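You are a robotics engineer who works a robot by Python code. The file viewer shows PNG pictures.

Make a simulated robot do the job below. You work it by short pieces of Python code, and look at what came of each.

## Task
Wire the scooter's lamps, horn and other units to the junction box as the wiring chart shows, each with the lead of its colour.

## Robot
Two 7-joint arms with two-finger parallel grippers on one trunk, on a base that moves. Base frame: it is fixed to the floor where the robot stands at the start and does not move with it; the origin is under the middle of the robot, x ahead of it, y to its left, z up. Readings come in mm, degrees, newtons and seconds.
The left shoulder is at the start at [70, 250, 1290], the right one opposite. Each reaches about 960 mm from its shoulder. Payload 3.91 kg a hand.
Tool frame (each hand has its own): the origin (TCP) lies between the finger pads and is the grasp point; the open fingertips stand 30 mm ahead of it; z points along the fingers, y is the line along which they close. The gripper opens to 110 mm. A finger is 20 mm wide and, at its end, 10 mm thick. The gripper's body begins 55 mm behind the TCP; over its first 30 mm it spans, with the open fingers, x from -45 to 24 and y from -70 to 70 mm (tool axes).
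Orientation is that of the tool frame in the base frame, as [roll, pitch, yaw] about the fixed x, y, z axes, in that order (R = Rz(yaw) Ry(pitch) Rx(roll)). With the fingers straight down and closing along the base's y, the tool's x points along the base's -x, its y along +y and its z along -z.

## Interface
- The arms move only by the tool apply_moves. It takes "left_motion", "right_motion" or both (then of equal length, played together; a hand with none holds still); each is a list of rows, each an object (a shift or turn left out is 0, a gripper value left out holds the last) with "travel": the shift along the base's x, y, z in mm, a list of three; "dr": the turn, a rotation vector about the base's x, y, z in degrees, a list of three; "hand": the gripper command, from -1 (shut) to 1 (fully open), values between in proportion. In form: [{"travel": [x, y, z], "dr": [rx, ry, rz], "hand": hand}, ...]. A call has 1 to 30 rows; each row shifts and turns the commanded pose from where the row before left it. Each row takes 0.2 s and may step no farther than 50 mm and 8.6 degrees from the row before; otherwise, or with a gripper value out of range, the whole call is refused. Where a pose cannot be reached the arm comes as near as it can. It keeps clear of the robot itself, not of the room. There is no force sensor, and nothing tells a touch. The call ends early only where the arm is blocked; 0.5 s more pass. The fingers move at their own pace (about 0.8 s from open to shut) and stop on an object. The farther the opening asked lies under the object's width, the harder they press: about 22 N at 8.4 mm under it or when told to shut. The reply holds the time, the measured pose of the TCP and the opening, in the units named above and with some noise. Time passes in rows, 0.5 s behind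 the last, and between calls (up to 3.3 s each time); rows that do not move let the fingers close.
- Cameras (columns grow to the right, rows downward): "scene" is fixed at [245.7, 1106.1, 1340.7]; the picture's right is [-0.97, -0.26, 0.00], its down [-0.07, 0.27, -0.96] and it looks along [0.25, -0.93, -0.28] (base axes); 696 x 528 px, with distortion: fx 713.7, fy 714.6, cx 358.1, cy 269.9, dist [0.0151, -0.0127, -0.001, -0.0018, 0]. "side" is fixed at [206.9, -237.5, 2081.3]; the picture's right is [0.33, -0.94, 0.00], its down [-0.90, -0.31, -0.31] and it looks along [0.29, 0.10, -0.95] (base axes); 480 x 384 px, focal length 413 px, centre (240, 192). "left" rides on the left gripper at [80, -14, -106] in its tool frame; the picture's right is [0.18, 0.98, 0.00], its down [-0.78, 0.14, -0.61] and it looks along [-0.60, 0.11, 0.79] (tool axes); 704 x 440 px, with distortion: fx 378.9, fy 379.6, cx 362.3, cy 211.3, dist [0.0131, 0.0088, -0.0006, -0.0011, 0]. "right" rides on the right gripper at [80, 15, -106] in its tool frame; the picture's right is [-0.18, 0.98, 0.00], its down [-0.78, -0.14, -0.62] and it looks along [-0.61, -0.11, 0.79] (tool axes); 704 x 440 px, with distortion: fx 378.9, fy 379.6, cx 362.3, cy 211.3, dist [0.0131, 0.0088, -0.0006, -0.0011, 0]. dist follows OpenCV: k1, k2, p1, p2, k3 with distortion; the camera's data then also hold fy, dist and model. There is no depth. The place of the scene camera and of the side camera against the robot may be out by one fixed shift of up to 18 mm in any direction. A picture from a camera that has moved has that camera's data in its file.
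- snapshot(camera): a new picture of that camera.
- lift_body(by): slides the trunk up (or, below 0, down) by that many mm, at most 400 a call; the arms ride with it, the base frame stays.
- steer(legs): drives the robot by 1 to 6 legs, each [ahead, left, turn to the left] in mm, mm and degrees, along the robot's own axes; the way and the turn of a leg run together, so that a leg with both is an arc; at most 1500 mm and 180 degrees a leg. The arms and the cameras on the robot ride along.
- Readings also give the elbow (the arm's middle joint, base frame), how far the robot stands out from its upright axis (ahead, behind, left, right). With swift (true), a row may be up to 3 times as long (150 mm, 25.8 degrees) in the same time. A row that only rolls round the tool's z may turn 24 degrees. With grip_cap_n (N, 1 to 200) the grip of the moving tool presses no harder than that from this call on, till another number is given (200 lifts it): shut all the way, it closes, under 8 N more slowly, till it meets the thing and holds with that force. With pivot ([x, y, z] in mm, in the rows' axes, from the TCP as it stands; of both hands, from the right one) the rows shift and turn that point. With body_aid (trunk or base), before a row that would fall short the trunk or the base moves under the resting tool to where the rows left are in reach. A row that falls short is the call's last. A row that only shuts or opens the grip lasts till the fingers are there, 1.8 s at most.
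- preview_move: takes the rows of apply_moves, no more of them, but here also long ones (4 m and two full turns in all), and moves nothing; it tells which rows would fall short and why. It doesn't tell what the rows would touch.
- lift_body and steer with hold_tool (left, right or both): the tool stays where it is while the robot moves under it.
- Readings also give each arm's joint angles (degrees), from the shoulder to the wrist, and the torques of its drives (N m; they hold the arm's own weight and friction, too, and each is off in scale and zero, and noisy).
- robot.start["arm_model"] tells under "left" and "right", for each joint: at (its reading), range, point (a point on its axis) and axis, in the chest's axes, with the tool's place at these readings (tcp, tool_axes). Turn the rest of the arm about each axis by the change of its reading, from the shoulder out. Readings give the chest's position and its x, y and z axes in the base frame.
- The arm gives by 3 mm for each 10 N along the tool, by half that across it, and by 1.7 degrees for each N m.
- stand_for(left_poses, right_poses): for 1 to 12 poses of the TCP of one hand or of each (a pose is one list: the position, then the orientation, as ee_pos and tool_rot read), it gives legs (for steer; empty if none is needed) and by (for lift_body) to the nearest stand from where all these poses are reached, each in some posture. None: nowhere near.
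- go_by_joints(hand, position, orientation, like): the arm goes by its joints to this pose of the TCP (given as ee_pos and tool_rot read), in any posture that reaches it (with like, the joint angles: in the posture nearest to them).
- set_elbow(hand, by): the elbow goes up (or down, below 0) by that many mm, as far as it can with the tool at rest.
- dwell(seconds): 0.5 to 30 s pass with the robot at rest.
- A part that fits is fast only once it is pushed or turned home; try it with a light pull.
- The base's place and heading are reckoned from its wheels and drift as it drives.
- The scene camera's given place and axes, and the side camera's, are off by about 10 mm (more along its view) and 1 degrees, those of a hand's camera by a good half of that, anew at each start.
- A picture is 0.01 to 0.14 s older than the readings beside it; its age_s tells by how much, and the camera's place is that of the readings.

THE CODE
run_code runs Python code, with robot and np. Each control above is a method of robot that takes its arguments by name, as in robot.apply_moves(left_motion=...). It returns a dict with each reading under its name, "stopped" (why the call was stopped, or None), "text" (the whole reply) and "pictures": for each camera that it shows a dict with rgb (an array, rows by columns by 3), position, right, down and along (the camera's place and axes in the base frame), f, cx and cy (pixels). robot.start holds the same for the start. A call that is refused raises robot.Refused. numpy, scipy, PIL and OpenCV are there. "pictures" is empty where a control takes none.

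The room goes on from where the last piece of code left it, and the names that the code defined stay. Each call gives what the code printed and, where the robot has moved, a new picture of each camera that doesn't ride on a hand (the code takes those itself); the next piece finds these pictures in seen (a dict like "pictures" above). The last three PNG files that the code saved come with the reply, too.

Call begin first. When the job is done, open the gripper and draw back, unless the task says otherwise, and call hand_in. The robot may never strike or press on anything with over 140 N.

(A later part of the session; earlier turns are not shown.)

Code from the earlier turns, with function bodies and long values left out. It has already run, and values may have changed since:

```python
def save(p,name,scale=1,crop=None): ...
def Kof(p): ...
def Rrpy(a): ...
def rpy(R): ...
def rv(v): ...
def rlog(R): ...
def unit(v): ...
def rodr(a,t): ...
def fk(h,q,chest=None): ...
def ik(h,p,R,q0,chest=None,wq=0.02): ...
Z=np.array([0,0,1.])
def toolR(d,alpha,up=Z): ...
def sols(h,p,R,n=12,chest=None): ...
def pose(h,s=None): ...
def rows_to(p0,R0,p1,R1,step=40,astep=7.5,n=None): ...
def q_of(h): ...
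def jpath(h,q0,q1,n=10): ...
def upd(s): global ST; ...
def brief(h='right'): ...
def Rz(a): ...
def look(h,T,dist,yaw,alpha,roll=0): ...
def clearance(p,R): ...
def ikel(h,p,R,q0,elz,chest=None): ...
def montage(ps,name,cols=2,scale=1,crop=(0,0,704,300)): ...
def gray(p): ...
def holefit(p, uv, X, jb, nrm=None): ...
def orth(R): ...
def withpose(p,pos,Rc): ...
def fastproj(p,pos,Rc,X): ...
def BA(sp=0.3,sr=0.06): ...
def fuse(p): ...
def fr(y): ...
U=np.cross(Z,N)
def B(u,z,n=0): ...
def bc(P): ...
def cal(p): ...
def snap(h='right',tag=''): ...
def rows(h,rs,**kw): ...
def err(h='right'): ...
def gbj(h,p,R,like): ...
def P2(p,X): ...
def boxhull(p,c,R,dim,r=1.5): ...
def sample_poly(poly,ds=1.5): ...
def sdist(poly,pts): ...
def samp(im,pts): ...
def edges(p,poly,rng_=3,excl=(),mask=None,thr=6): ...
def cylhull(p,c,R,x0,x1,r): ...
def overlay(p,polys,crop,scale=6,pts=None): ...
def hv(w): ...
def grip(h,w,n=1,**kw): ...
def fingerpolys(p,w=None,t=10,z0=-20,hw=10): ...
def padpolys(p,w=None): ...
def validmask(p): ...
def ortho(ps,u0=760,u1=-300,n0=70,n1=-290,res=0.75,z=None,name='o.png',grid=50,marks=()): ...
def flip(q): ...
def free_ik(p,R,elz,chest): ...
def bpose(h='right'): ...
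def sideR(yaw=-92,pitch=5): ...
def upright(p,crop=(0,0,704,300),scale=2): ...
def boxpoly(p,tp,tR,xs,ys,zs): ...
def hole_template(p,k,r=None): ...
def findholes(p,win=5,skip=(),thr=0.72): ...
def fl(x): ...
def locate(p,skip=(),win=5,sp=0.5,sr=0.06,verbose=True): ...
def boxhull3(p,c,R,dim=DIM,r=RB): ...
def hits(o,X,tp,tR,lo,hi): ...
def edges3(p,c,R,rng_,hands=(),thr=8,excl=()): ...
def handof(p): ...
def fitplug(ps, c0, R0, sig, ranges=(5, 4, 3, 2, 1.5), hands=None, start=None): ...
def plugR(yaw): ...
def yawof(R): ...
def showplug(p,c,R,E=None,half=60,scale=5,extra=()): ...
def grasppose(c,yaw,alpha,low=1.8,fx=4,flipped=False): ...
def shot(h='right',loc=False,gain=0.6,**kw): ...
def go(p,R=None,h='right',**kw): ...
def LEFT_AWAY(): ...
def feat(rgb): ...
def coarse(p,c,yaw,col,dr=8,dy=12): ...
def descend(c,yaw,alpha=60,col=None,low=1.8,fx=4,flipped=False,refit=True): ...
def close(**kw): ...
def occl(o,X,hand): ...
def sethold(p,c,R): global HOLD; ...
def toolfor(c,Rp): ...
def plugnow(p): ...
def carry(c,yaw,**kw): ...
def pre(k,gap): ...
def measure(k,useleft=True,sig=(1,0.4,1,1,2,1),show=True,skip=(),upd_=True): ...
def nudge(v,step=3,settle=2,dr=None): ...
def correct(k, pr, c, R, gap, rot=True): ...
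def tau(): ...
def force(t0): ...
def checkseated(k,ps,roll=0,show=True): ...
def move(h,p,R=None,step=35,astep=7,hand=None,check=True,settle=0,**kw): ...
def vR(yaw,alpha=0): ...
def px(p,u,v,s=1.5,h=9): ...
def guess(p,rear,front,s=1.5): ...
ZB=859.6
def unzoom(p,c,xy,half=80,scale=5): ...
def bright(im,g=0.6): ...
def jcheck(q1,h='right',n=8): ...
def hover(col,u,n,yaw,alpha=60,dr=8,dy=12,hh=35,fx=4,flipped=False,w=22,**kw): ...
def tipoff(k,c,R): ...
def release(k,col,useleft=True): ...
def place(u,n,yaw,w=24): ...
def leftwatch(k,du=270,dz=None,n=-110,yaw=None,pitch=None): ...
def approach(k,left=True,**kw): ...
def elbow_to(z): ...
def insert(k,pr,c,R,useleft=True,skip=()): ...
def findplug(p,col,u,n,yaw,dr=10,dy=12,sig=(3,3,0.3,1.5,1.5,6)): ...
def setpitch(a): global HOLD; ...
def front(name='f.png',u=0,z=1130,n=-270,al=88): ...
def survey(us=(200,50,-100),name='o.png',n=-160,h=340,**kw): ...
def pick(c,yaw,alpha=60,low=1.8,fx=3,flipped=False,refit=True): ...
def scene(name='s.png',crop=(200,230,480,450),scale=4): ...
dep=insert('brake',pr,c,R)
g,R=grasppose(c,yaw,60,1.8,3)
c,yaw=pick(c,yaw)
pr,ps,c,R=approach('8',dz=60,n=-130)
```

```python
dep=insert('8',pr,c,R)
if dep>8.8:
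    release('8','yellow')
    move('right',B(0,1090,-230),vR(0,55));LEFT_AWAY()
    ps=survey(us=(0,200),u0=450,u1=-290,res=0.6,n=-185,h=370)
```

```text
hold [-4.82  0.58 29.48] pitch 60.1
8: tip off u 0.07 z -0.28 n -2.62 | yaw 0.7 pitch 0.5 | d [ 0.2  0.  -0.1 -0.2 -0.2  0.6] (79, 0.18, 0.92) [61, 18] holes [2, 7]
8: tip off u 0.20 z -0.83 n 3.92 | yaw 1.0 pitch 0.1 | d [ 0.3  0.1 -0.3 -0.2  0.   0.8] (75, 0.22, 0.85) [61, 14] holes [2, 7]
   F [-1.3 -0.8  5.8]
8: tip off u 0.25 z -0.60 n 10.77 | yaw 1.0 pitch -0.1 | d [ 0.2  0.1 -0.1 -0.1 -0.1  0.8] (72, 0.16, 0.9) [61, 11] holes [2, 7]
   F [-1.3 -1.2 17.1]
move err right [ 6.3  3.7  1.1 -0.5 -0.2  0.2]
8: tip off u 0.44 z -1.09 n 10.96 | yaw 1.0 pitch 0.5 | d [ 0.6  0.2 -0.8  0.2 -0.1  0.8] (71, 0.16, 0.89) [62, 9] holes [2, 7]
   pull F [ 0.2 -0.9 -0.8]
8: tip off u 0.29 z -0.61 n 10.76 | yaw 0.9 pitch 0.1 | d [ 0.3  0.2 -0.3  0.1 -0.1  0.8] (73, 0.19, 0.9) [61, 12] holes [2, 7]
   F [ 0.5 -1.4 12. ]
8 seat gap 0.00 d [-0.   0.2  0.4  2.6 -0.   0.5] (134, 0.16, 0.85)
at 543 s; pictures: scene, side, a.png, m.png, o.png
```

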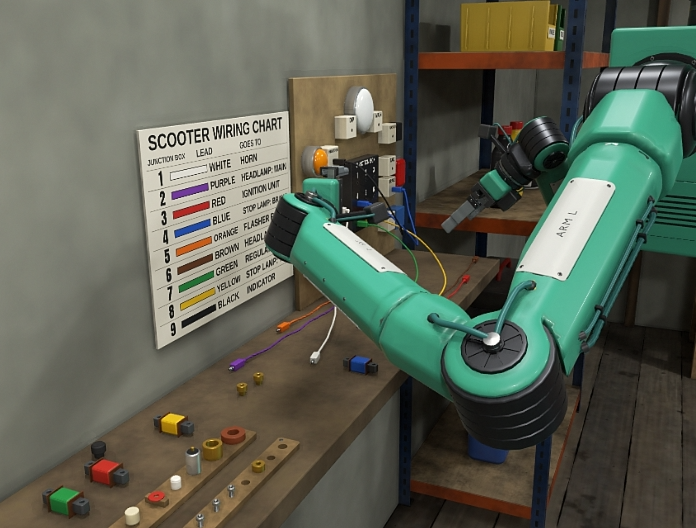

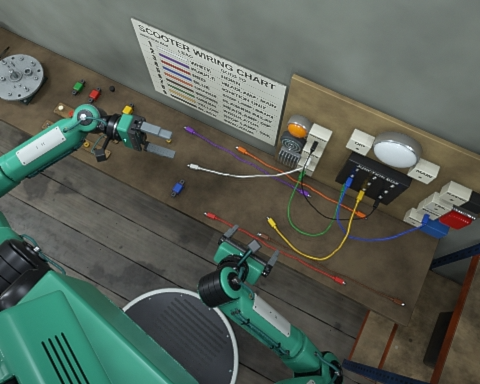

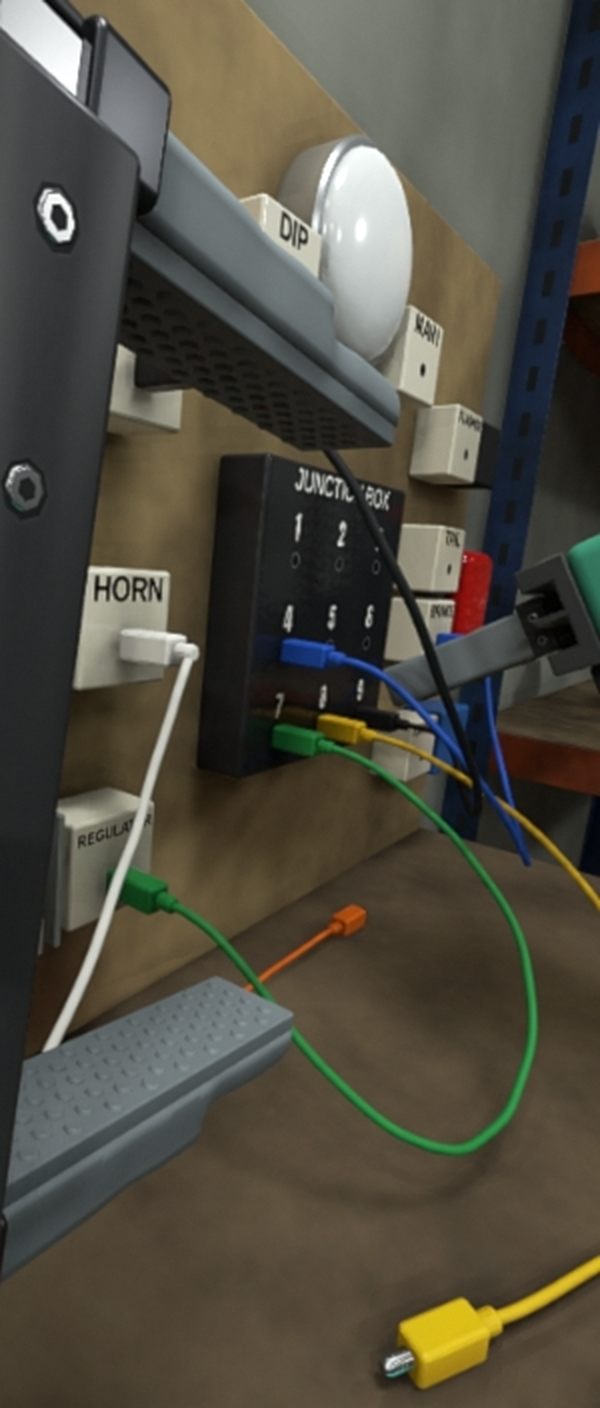

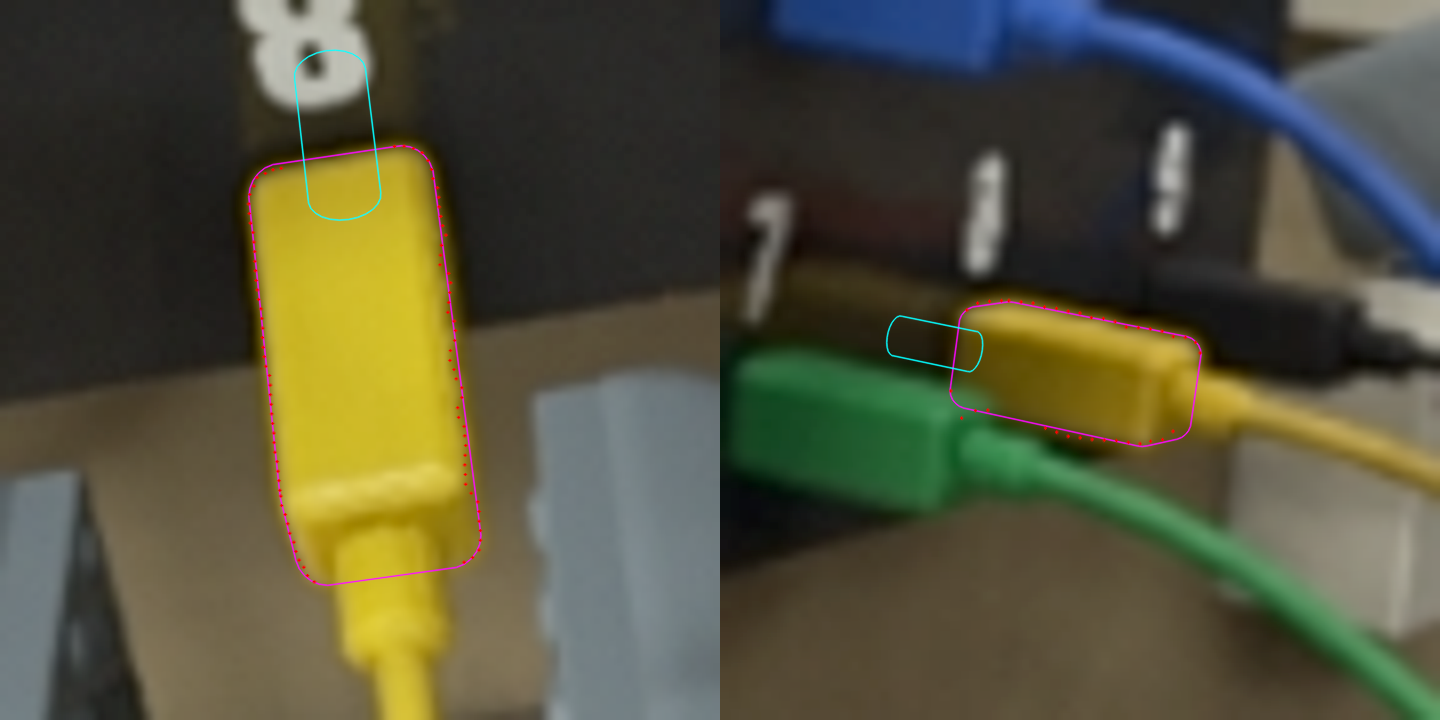

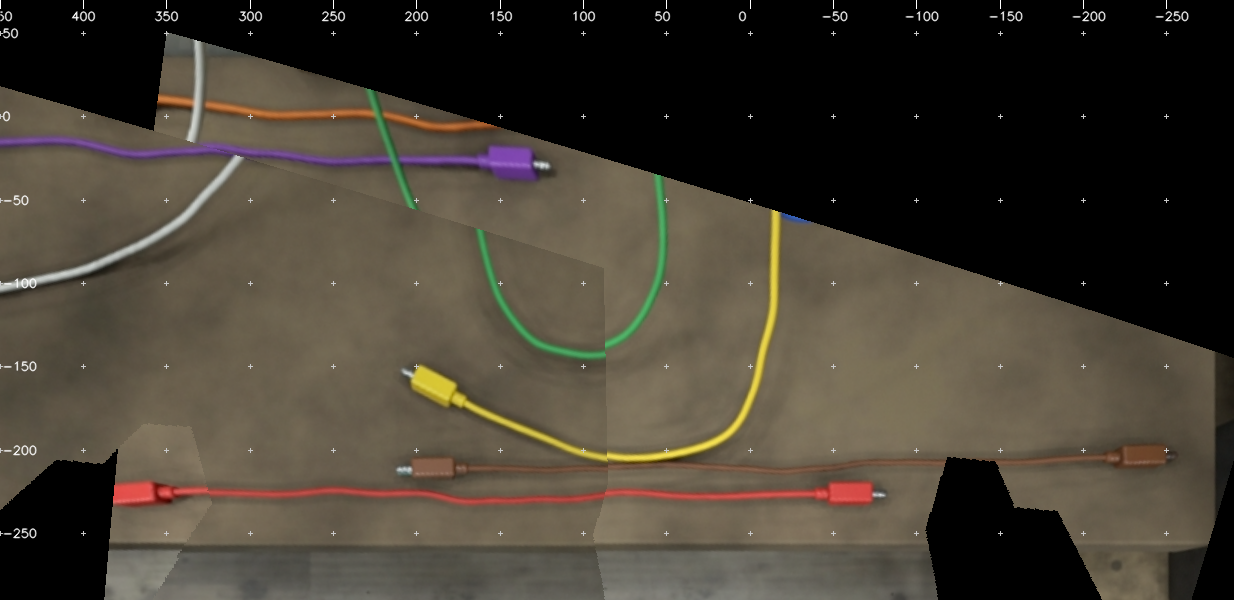

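```python
move('right',B(200,1010,-240),vR(-60,10),hand=hv(22));move('right',B(200,965,-215),vR(-120,0));bpose()
c,yaw=hover('yellow',188,-162,60,alpha=0,fx=0,flipped=True)
c,yaw=pick(c,yaw,alpha=0,low=3,fx=0,flipped=True)
carry(c+Z*14,yaw,step=12)
carry(B(218,880,-165),18,step=12,astep=5)
p=place(218,-165,18)
move('right',B(230,975,-235),vR(-80,0));move('right',B(215,975,-240),vR(10,25));move('right',B(200,945,-215),vR(30,60));bpose()
c,yaw=hover('yellow',218,-165,30,dy=24)
```

```text
right cmd(u,z,n) [ 200.  965. -215.] err [ 4.   4.   2.7 -0.2  0.2  0.3] w 22.2 q [ 61.  21. -75. 101.  64. -99.   2.] elb [-117. 1110. -402.]
right cmd(u,z,n) [ 183.8  924.4 -164.1] err [ 4.3  3.4  0.4 -0.4  0.2  0.5] w 22.2 q [ 61.  19. -76.  89.  62. -93.  -7.] elb [-102. 1104. -394.]
plug [ 191.3  865.8 -159.9] yaw 62.5 d [ 1.4 -0.7  0.2  0.8 -0.2  2.5] (87, 0.12, 0.99)
refit [ 0.2  0.2  0.4  2.1 -1.8  0.5] (118, 0.13, 0.95)
at grasp: off [-0.5  0.5 -0.8]
width 11.0
in hand [-0.7  0.3  0.4 -0.3 -0.2  0.3] (68, 0.27, 0.78)
hold [ 0.86  0.45 25.29] pitch -179.7
right cmd(u,z,n) [ 200.  945. -215.] err [ 2.9  4.7  0.7 -0.6 -0.6  0.3] w 23.9 q [  62.   40. -101.  119.   -4.  -43. -104.] elb [-213. 1140. -477.]
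right cmd(u,z,n) [ 195.8  918.8 -201.2] err [ 2.1  3.9  0.2 -0.2 -0.3  0.2] w 22.0 q [  60.   39. -101.  114.   -6.  -40. -102.] elb [-211. 1125. -481.]
plug [ 227.4  865.5 -170. ] yaw 69.1 d [ 1.1  0.8 -0.1  0.2  1.2  7.1] (77, 0.06, 0.97)
at 567 s; pictures: scene, side, a.png, b.png
```

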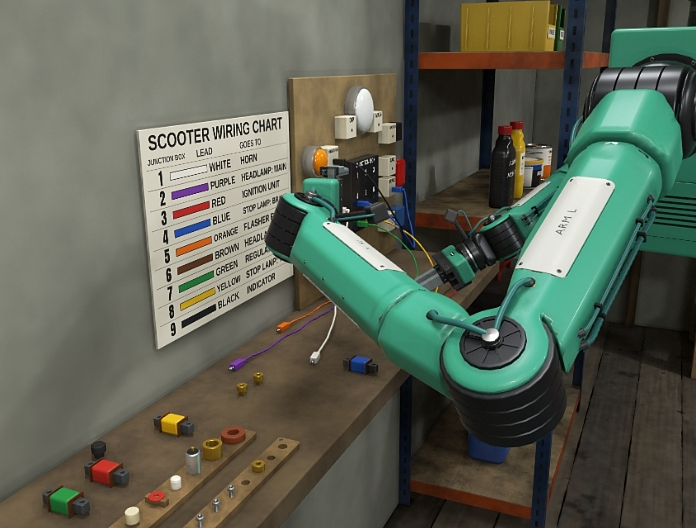

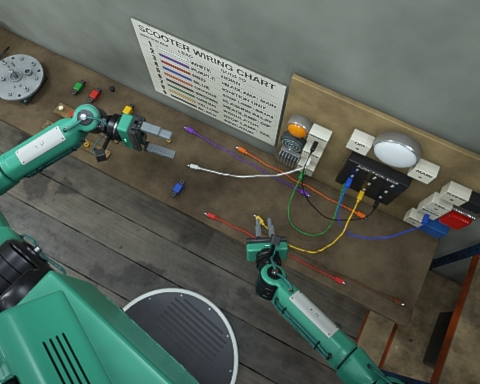

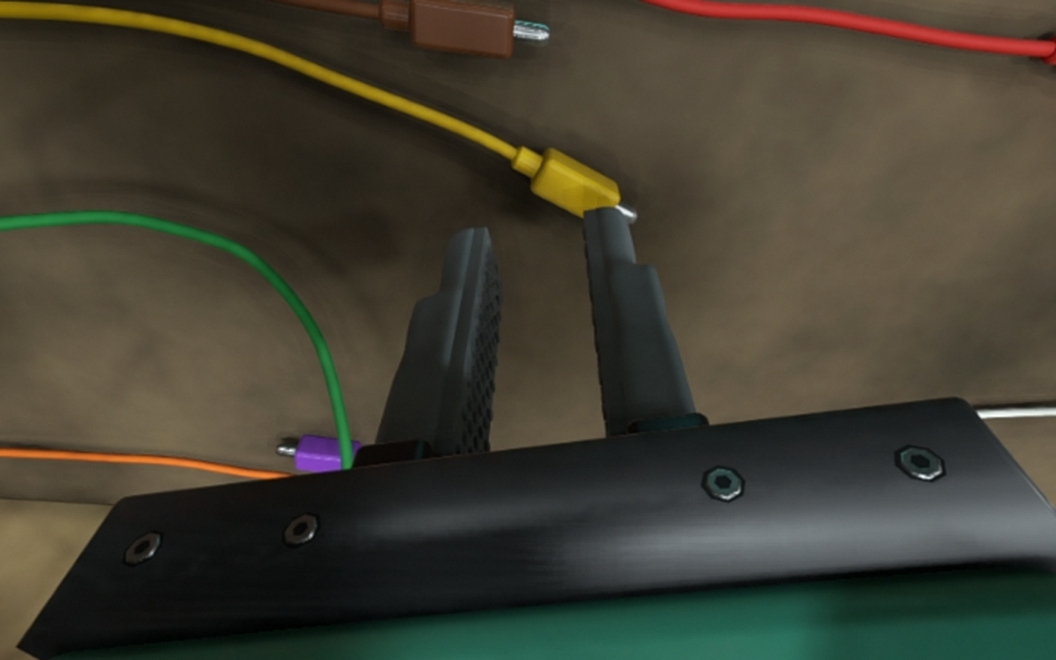

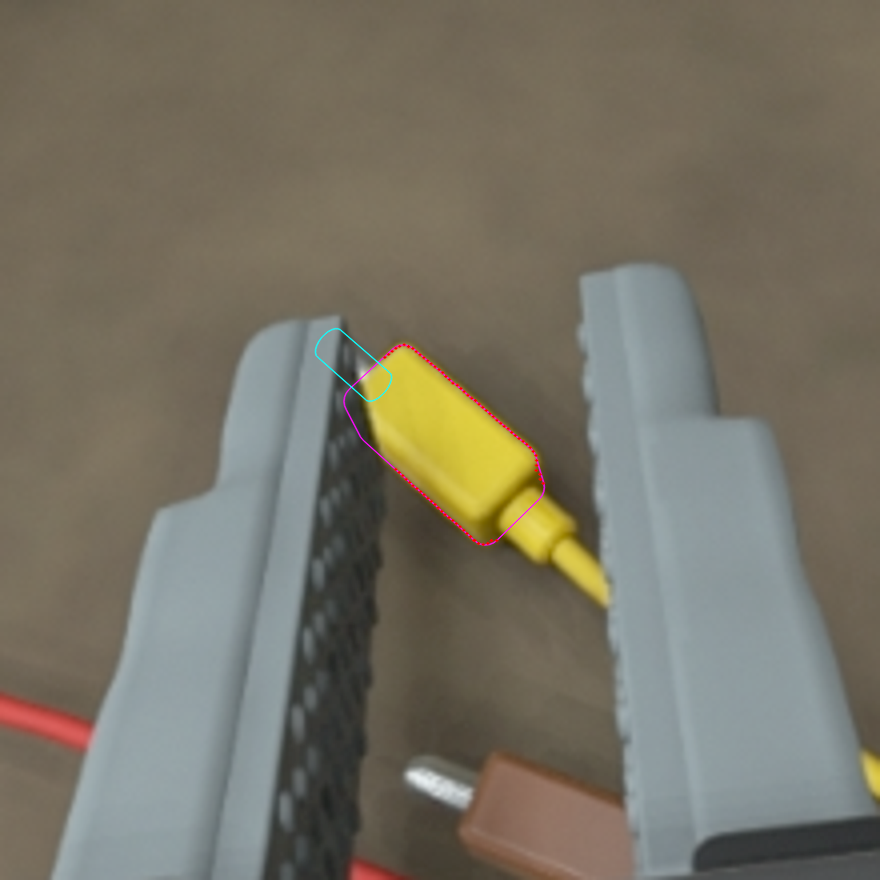

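```python
grip('right',30)
g,R=grasppose(c,48,60,1.8,3);go(g+Z*25,R,step=15,astep=4,settle=1)
c,yaw=pick(c,48,refit=False,fx=3)
p=shot();c2,R2,d,E,st=fitplug([p],*plugnow(p),(2,0.5,0.6,1,1,1),(4,3,2,1.5));print(d,st)
save(showplug(p,c2,R2,E[0],half=70),'a.png')
```

```text
at grasp: off [0.5 0.6 0.4]
width 11.0
in hand [ 2.9  0.2  0.3  0.5 -0.2 -0.1] (61, 0.2, 0.82)
hold [-5.3   0.22 32.98] pitch 59.8
[-0.32  0.3   0.49  0.94 -0.56 -0.27] (62, 0.19, 0.82)
at 571 s; pictures: scene, side, b.png, a.png
```

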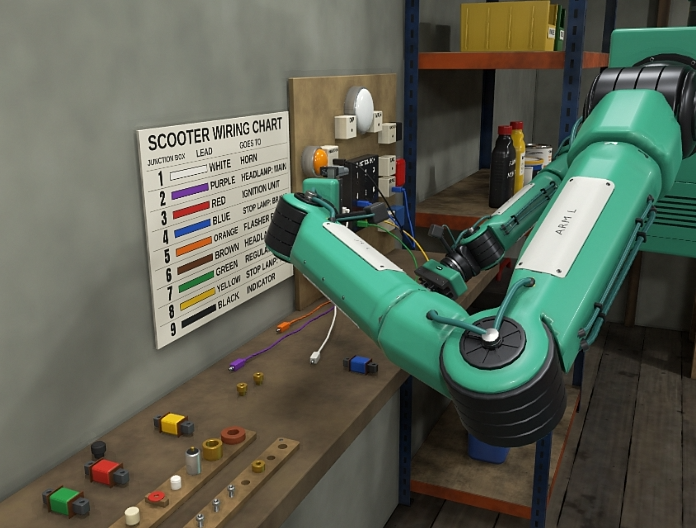

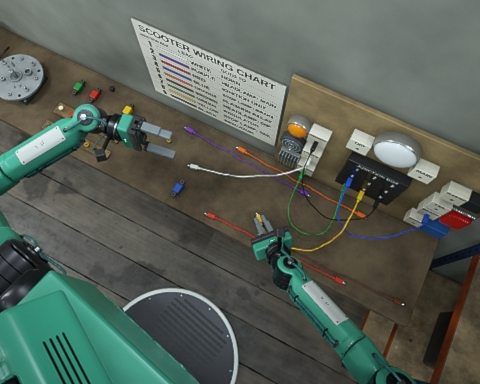

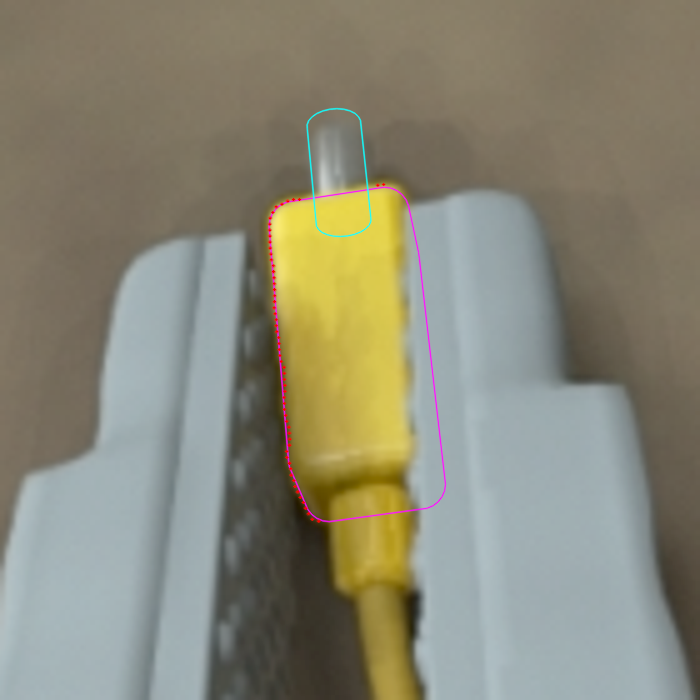

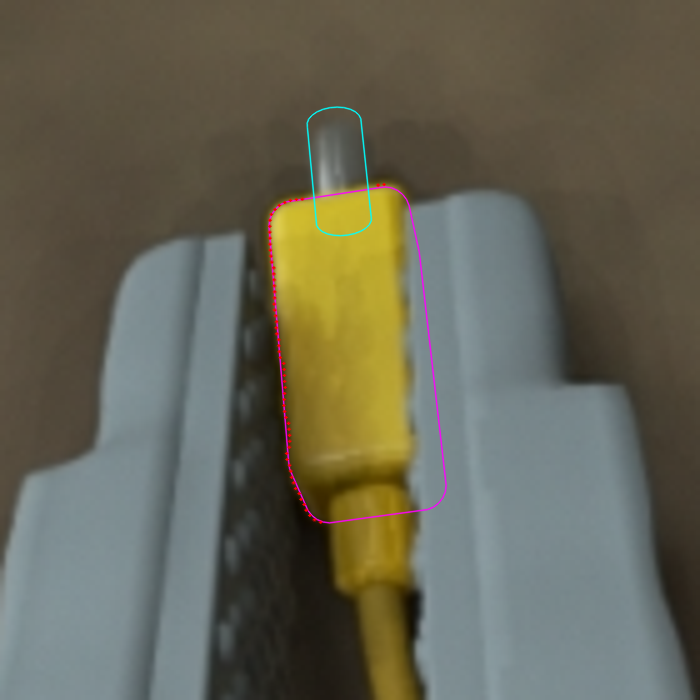

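```python
carry(c+Z*30-U*8,48,step=12)
carry(B(180,1000,-205),25,step=22,astep=5);elbow_to(1080)
carry(B(60,1120,-190),0,step=22,astep=5);bpose();elbow_to(1080)
carry(B(-150,1125,-140),0,step=25);bpose()
pr,ps,c,R=approach('tail',dz=-20,n=-160)
```

```text
ELBOW NEAR POST [-244.24 1196.1  -484.53]
right cmd(u,z,n) [ 165.  1018.3 -231.2] err [ 2.5  5.9  1.7 -0.3 -0.3  0.1] w 11.0 q [  44.   44.  -71.  129.   12.  -53. -128.] elb [-227. 1080. -551.]
right cmd(u,z,n) [  56.  1138.3 -218.4] err [ 2.6  4.2  2.6 -0.4  0.1  0.3] w 11.0 q [  53.   50.  -59.  136.   21.  -79. -118.] elb [-255. 1132. -549.]
right cmd(u,z,n) [  56.  1138.3 -218.4] err [ 2.7  4.4  2.5 -0.4  0.1  0.4] w 11.0 q [  42.   44.  -46.  136.   19.  -82. -127.] elb [-227. 1080. -557.]
right cmd(u,z,n) [-154.  1143.3 -168.4] err [ 2.5  5.7  2.6 -0.4 -0.2  0.1] w 11.0 q [  39.   67.  -36.  117.   44.  -50. -144.] elb [-302. 1167. -660.]
right cmd(u,z,n) [-174.  1113.   -73.4] err [ 2.7  4.1  0.1 -0.3 -0.3  0.3] w 11.2 q [  46.   54.  -42.   99.   45.  -47. -154.] elb [-270. 1134. -587.]
locate {'tail': 0.03} shift [ 0.61 -0.56  0.5  -0.   -0.01 -0.01]
left cmd(u,z,n) [ 290.  1074.7 -160. ] err [ 0.7 -0.2  0.5  0.1  0.1 -0. ] w 109.8 q [  26.   34.  -32.  105.  -65.   49. -156.] elb [ 742.  994. -397.]
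tail: tip off u -0.29 z 1.17 n -8.02 | yaw 0.7 pitch 0.4 | d [-0.2  0.1  0.3  0.4 -0.2  0.4] (73, 0.18, 0.88) [53, 20] holes [1, 6]
at 587 s; pictures: scene, side, m.png, a.png
```

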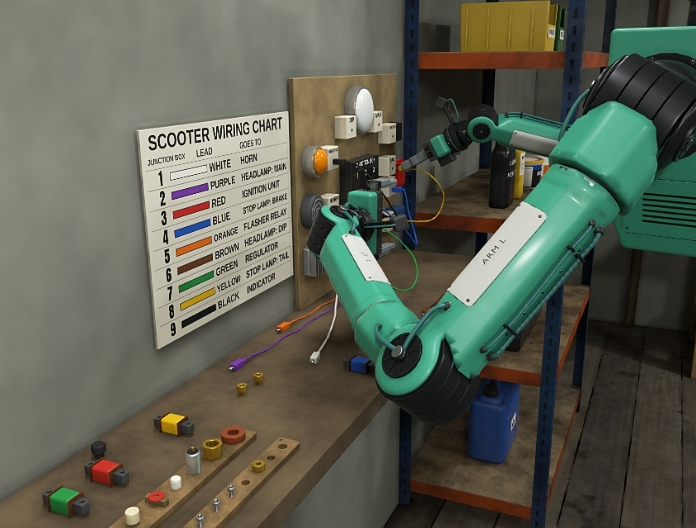

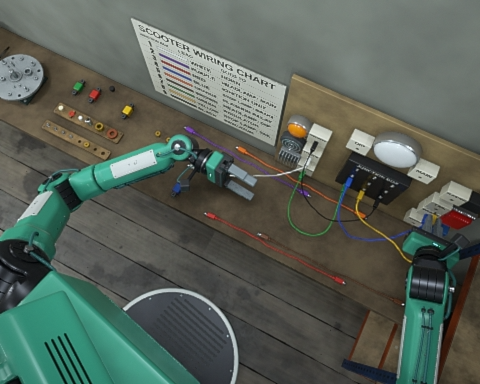

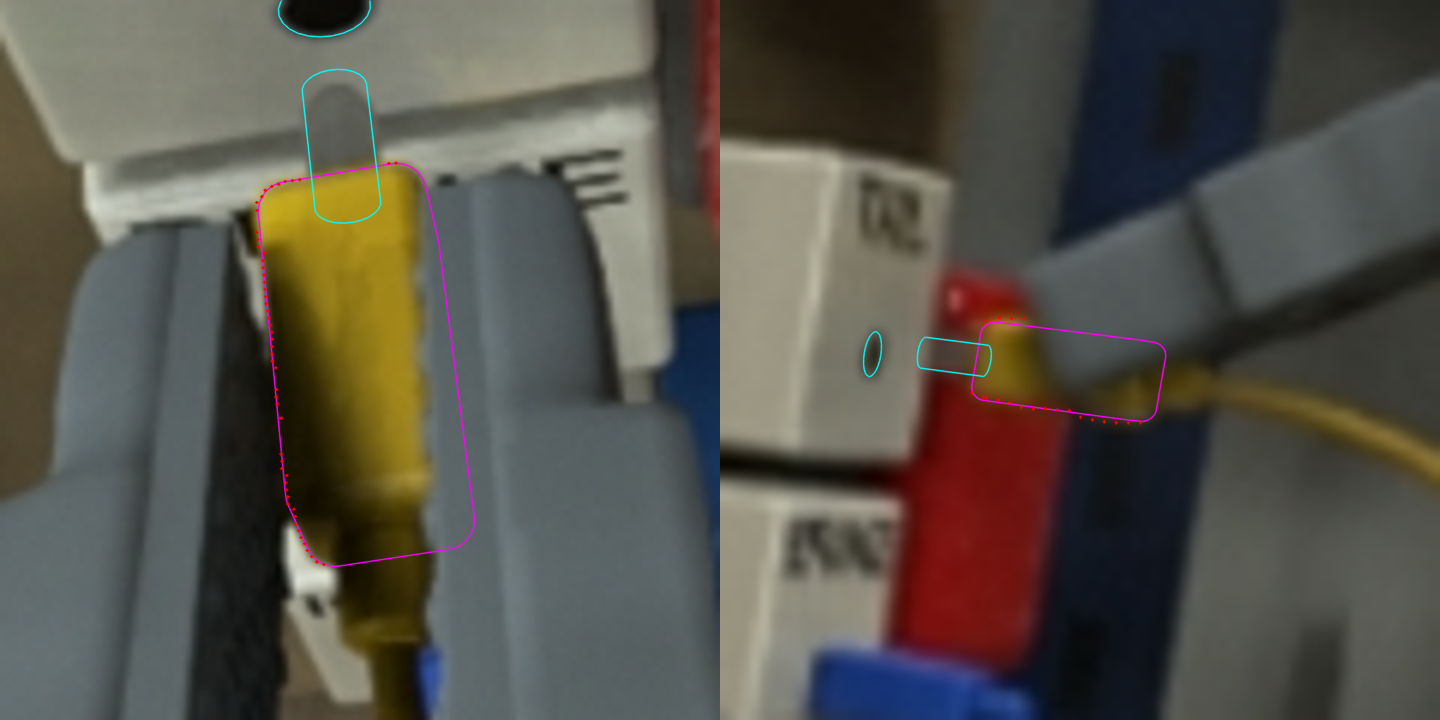

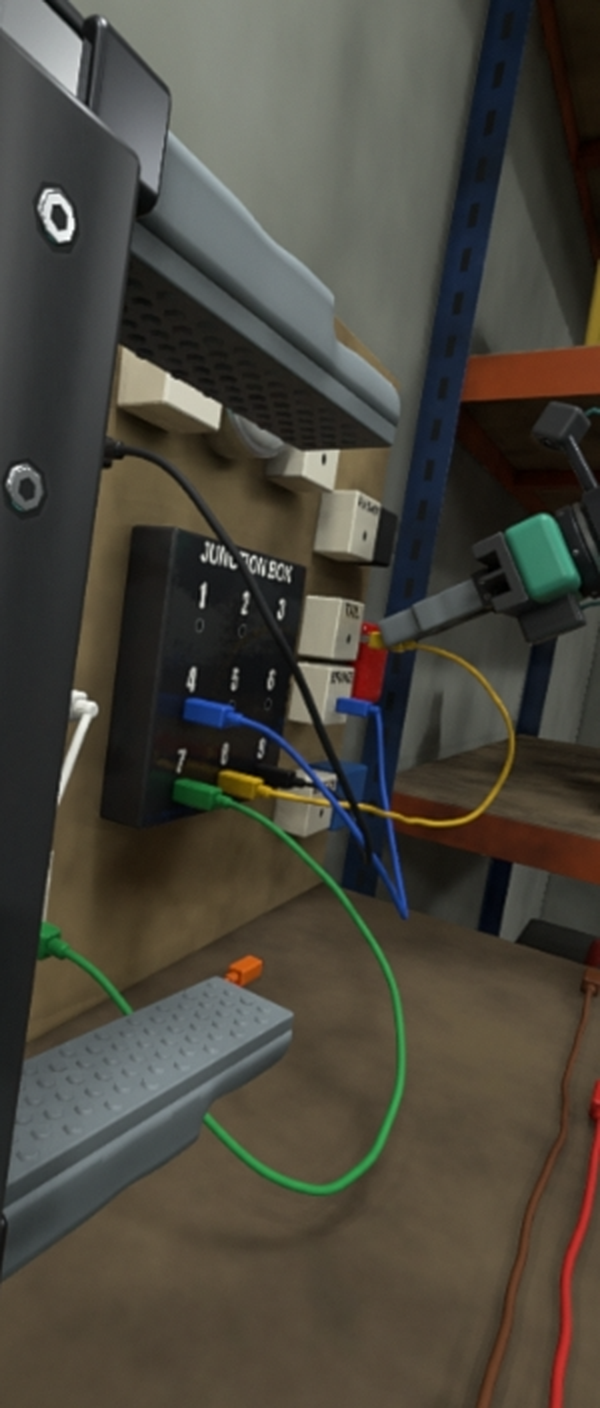

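```python
dep=insert('tail',pr,c,R)
if dep>8.8:
    release('tail','yellow')
    move('right',B(-150,1160,-230),vR(0,65));pf=front(u=-40,z=1130,n=-270,al=85)
```

```text
hold [-5.13  0.52 32.68] pitch 59.6
tail: tip off u 0.01 z 0.75 n -2.79 | yaw 0.8 pitch 0.5 | d [-0.4  0.   0.4  0.2 -0.1  0.6] (66, 0.23, 0.86) [47, 19] holes [1, 5]
tail: tip off u -0.14 z 0.80 n -2.97 | yaw 0.7 pitch 0.6 | d [-0.4 -0.   0.6  0.2 -0.1  0.5] (70, 0.24, 0.87) [50, 20] holes [1, 5]
tail: tip off u -0.20 z 0.23 n -3.34 | yaw 0.6 pitch 0.6 | d [-0.2  0.   0.3  0.4 -0.2  0.4] (72, 0.2, 0.9) [52, 20] holes [1, 5]
tail: tip off u 0.71 z 0.18 n 3.39 | yaw 0.4 pitch 0.2 | d [-0.5 -0.   0.2  0.1  0.1  0.4] (70, 0.22, 0.83) [53, 17] holes [0, 5]
   F [-0.  -0.4  6.3]
move err right [-4.1  5.3  1.6 -0.2  0.2  0.3]
tail: tip off u 0.81 z -0.50 n 9.18 | yaw 0.6 pitch -0.0 | d [-0.5 -0.1  0.6  0.3  0.1  0.4] (67, 0.21, 0.85) [49, 18] holes [0, 5]
   F [ 0.6  0.2 13.5]
move err right [ 3.7  4.3  1.3 -0.4 -0.3  0.1]
tail: tip off u 0.40 z -0.00 n 9.45 | yaw 0.4 pitch 0.5 | d [-0.9 -0.2  1.1  0.2  0.1  0.4] (68, 0.24, 0.87) [50, 18] holes [0, 5]
   pull F [ 2.2 -0.7 -1.4]
tail: tip off u 0.78 z -0.31 n 9.59 | yaw 0.6 pitch 0.2 | d [-0.6 -0.1  0.5  0.3  0.1  0.5] (73, 0.2, 0.86) [54, 19] holes [0, 6]
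   F [ 0.  -0.5  9. ]
tail seat gap 0.74 d [-0.7  1.2  0.1  0.1  4.5  0.4] (105, 0.33, 0.7)
at 602 s; pictures: scene, side, a.png, m.png, f.png
```

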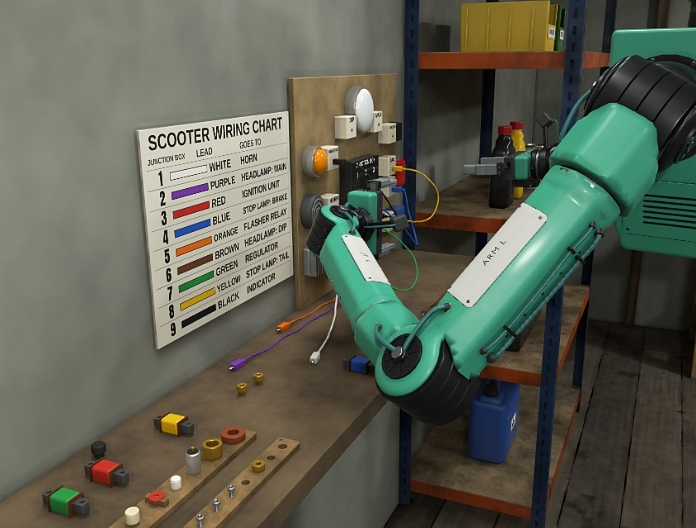

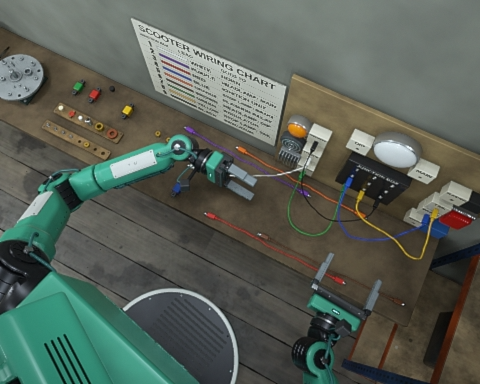

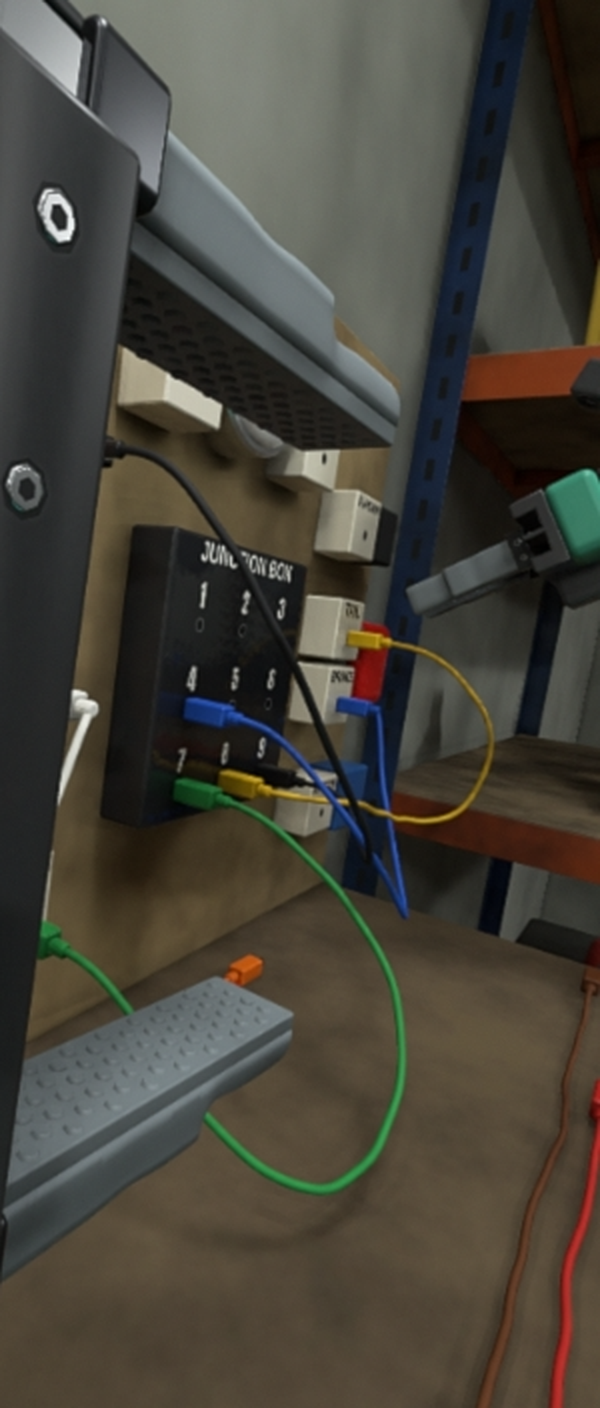

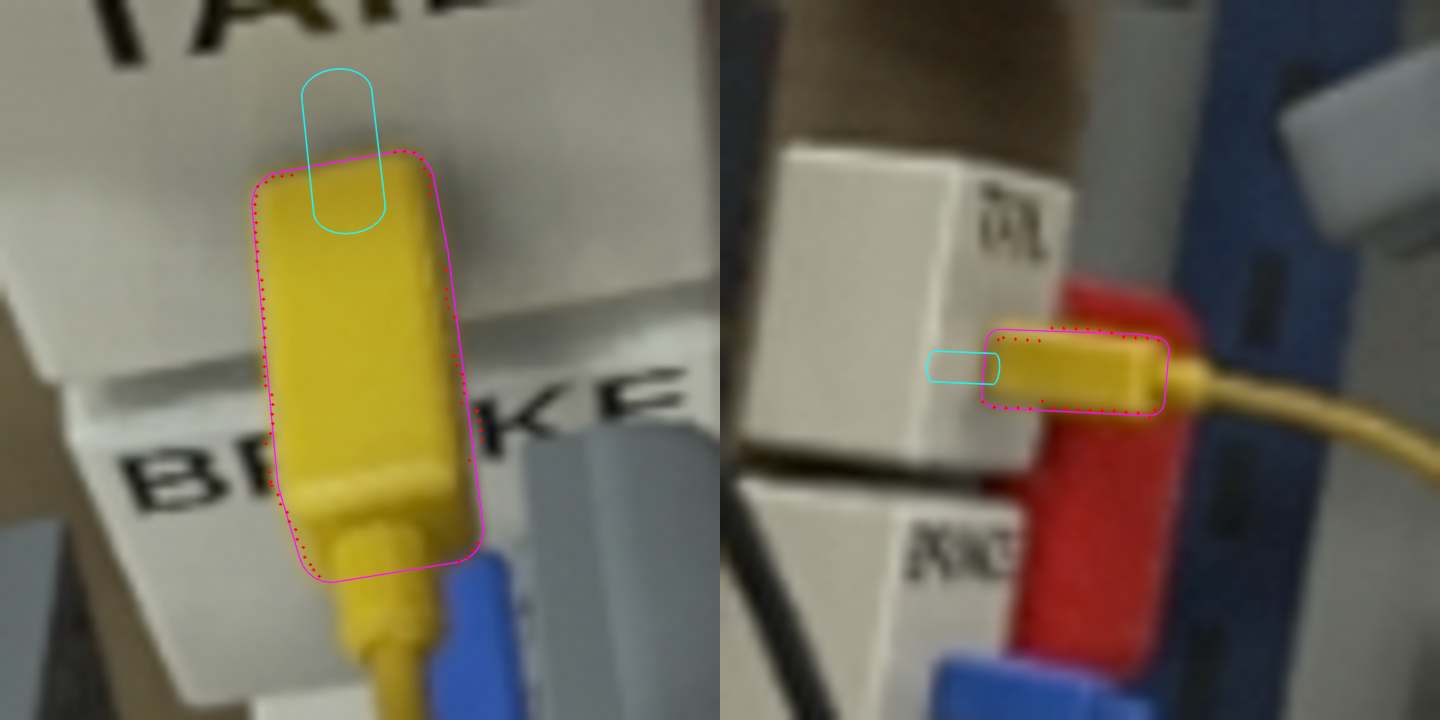

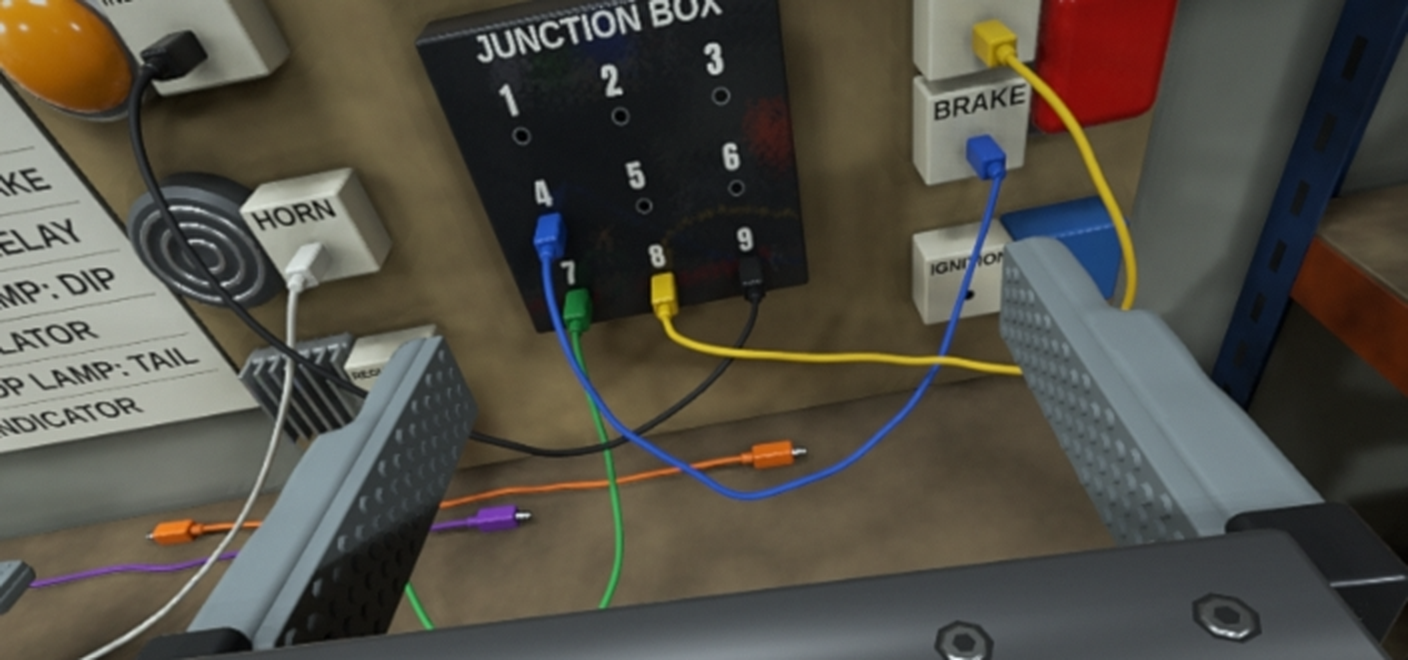

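```python
def LEFT_FAR(): move('left',B(640,1200,-230),sideR(-75,10))
LEFT_AWAY();LEFT_FAR();bpose('left')
move('right',B(200,1060,-260),vR(0,60),hand=hv(30));bpose()
move('right',B(330,1000,-210),vR(30,60),astep=5);bpose()
move('right',B(430,960,-150),vR(76,60),astep=5,settle=1);bpose()
p=shot();c,Rp,E=findplug(p,'white',490,-110,100,dr=10,dy=16);yaw=yawof(Rp)
save(p,'a.png',1.5);save(showplug(p,c,Rp,E),'b.png')
```

```text
left cmd(u,z,n) [ 640. 1200. -230.] err [2.3 0.8 0.6 0.1 0.  0.1] w 109.8 q [ -27.   56.   42.  122.  -47.   64. -147.] elb [ 918. 1093. -608.]
right cmd(u,z,n) [ 200. 1060. -260.] err [ 4.   7.2  2.1 -0.5 -0.3  0.2] w 29.5 q [  25.   19.  -56.  135.  -13.  -91. -133.] elb [ -71.  945. -560.]
right cmd(u,z,n) [ 330. 1000. -210.] err [ 2.6  4.7 -0.4 -0.3 -0.2 -0.1] w 29.5 q [  32.   16.  -64.  117.    5.  -63. -144.] elb [ -56.  965. -511.]
right cmd(u,z,n) [ 430.  960. -150.] err [ 3.6  2.8  1.   0.2 -0.4 -0. ] w 29.5 q [  89.    2. -125.   85.   52.    7. -143.] elb [  -3. 1272. -313.]
plug [ 493.7  865.6 -112.5] yaw 86.4 d [-0.7 -0.3 -0.   0.3  0.  -1.6] (20, 0.45, 0.55)
at 613 s; pictures: scene, side, a.png, b.png
```

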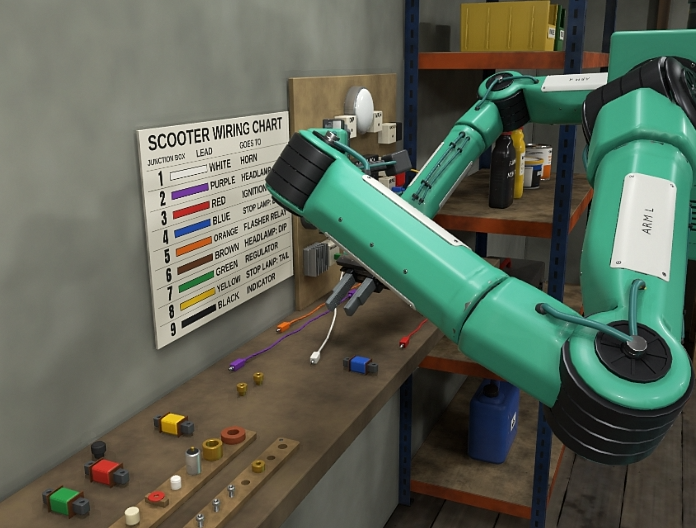

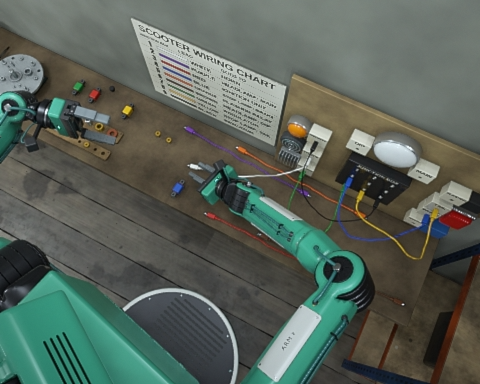

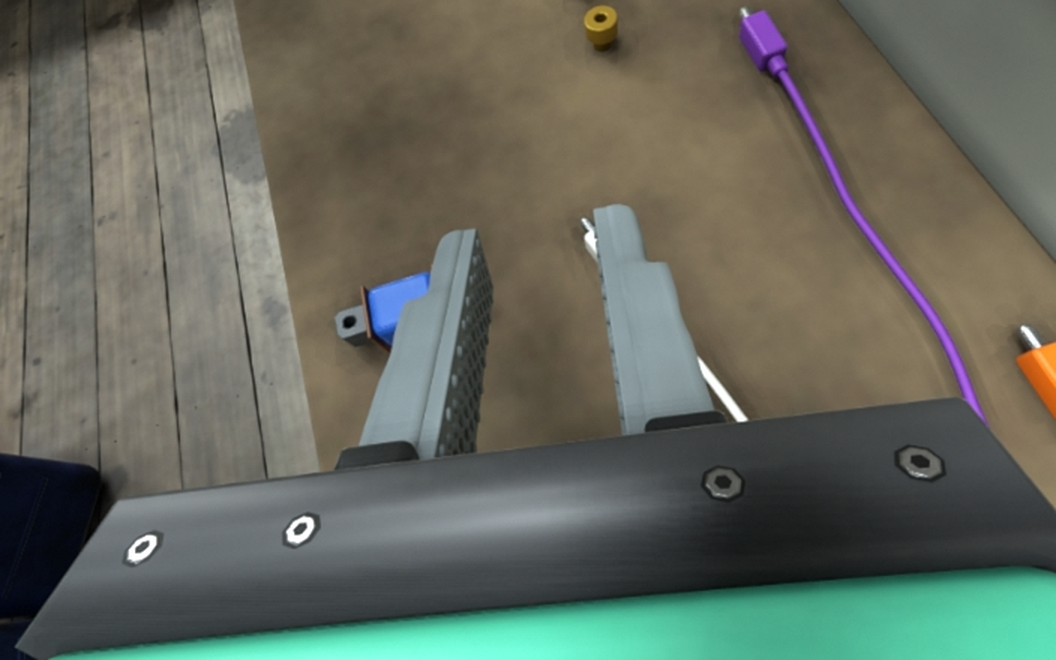

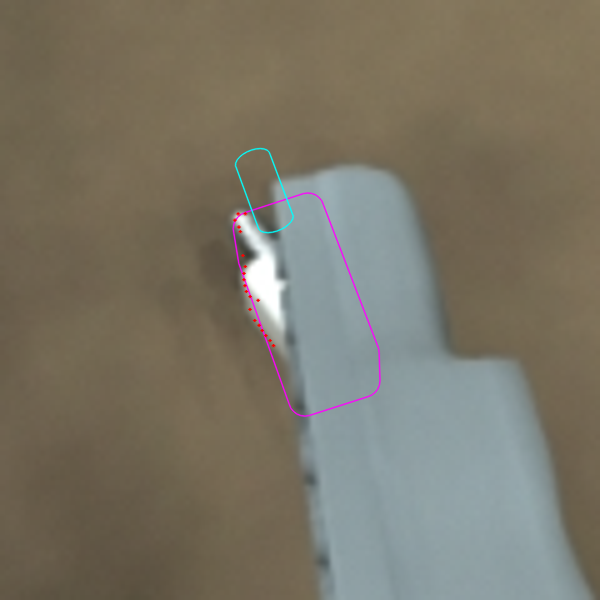

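```python
g,R=grasppose(B(490,ZB+6,-110),88,60,1.8,3);go(g+Z*45-U*10,R,step=20,astep=4,settle=1);bpose();elbow_to(1130)
p=shot();c,Rp,E=findplug(p,'white',490,-110,100,dr=10,dy=16);yaw=yawof(Rp)
save(showplug(p,c,Rp,E,half=100,scale=4),'b.png')
```

```text
right cmd(u,z,n) [ 453.8  928.5 -113.8] err [ 1.3  3.9 -2.1  0.2 -0.4  0.3] w 29.5 q [  90.  -11. -139.   64.   40.   31. -126.] elb [  82. 1272. -303.]
right cmd(u,z,n) [ 453.8  928.5 -113.8] err [ 1.1  3.7 -2.4  0.2 -0.3  0.1] w 29.5 q [ 68.   1. -97.  64. -48.  33. -74.] elb [  12. 1132. -339.]
plug [ 487.6  865.6 -111.4] yaw 102.6 d [-0.3  0.3 -0.   0.5  0.4  2.6] (95, 0.08, 1.0)
at 616 s; pictures: scene, side, b.png
```

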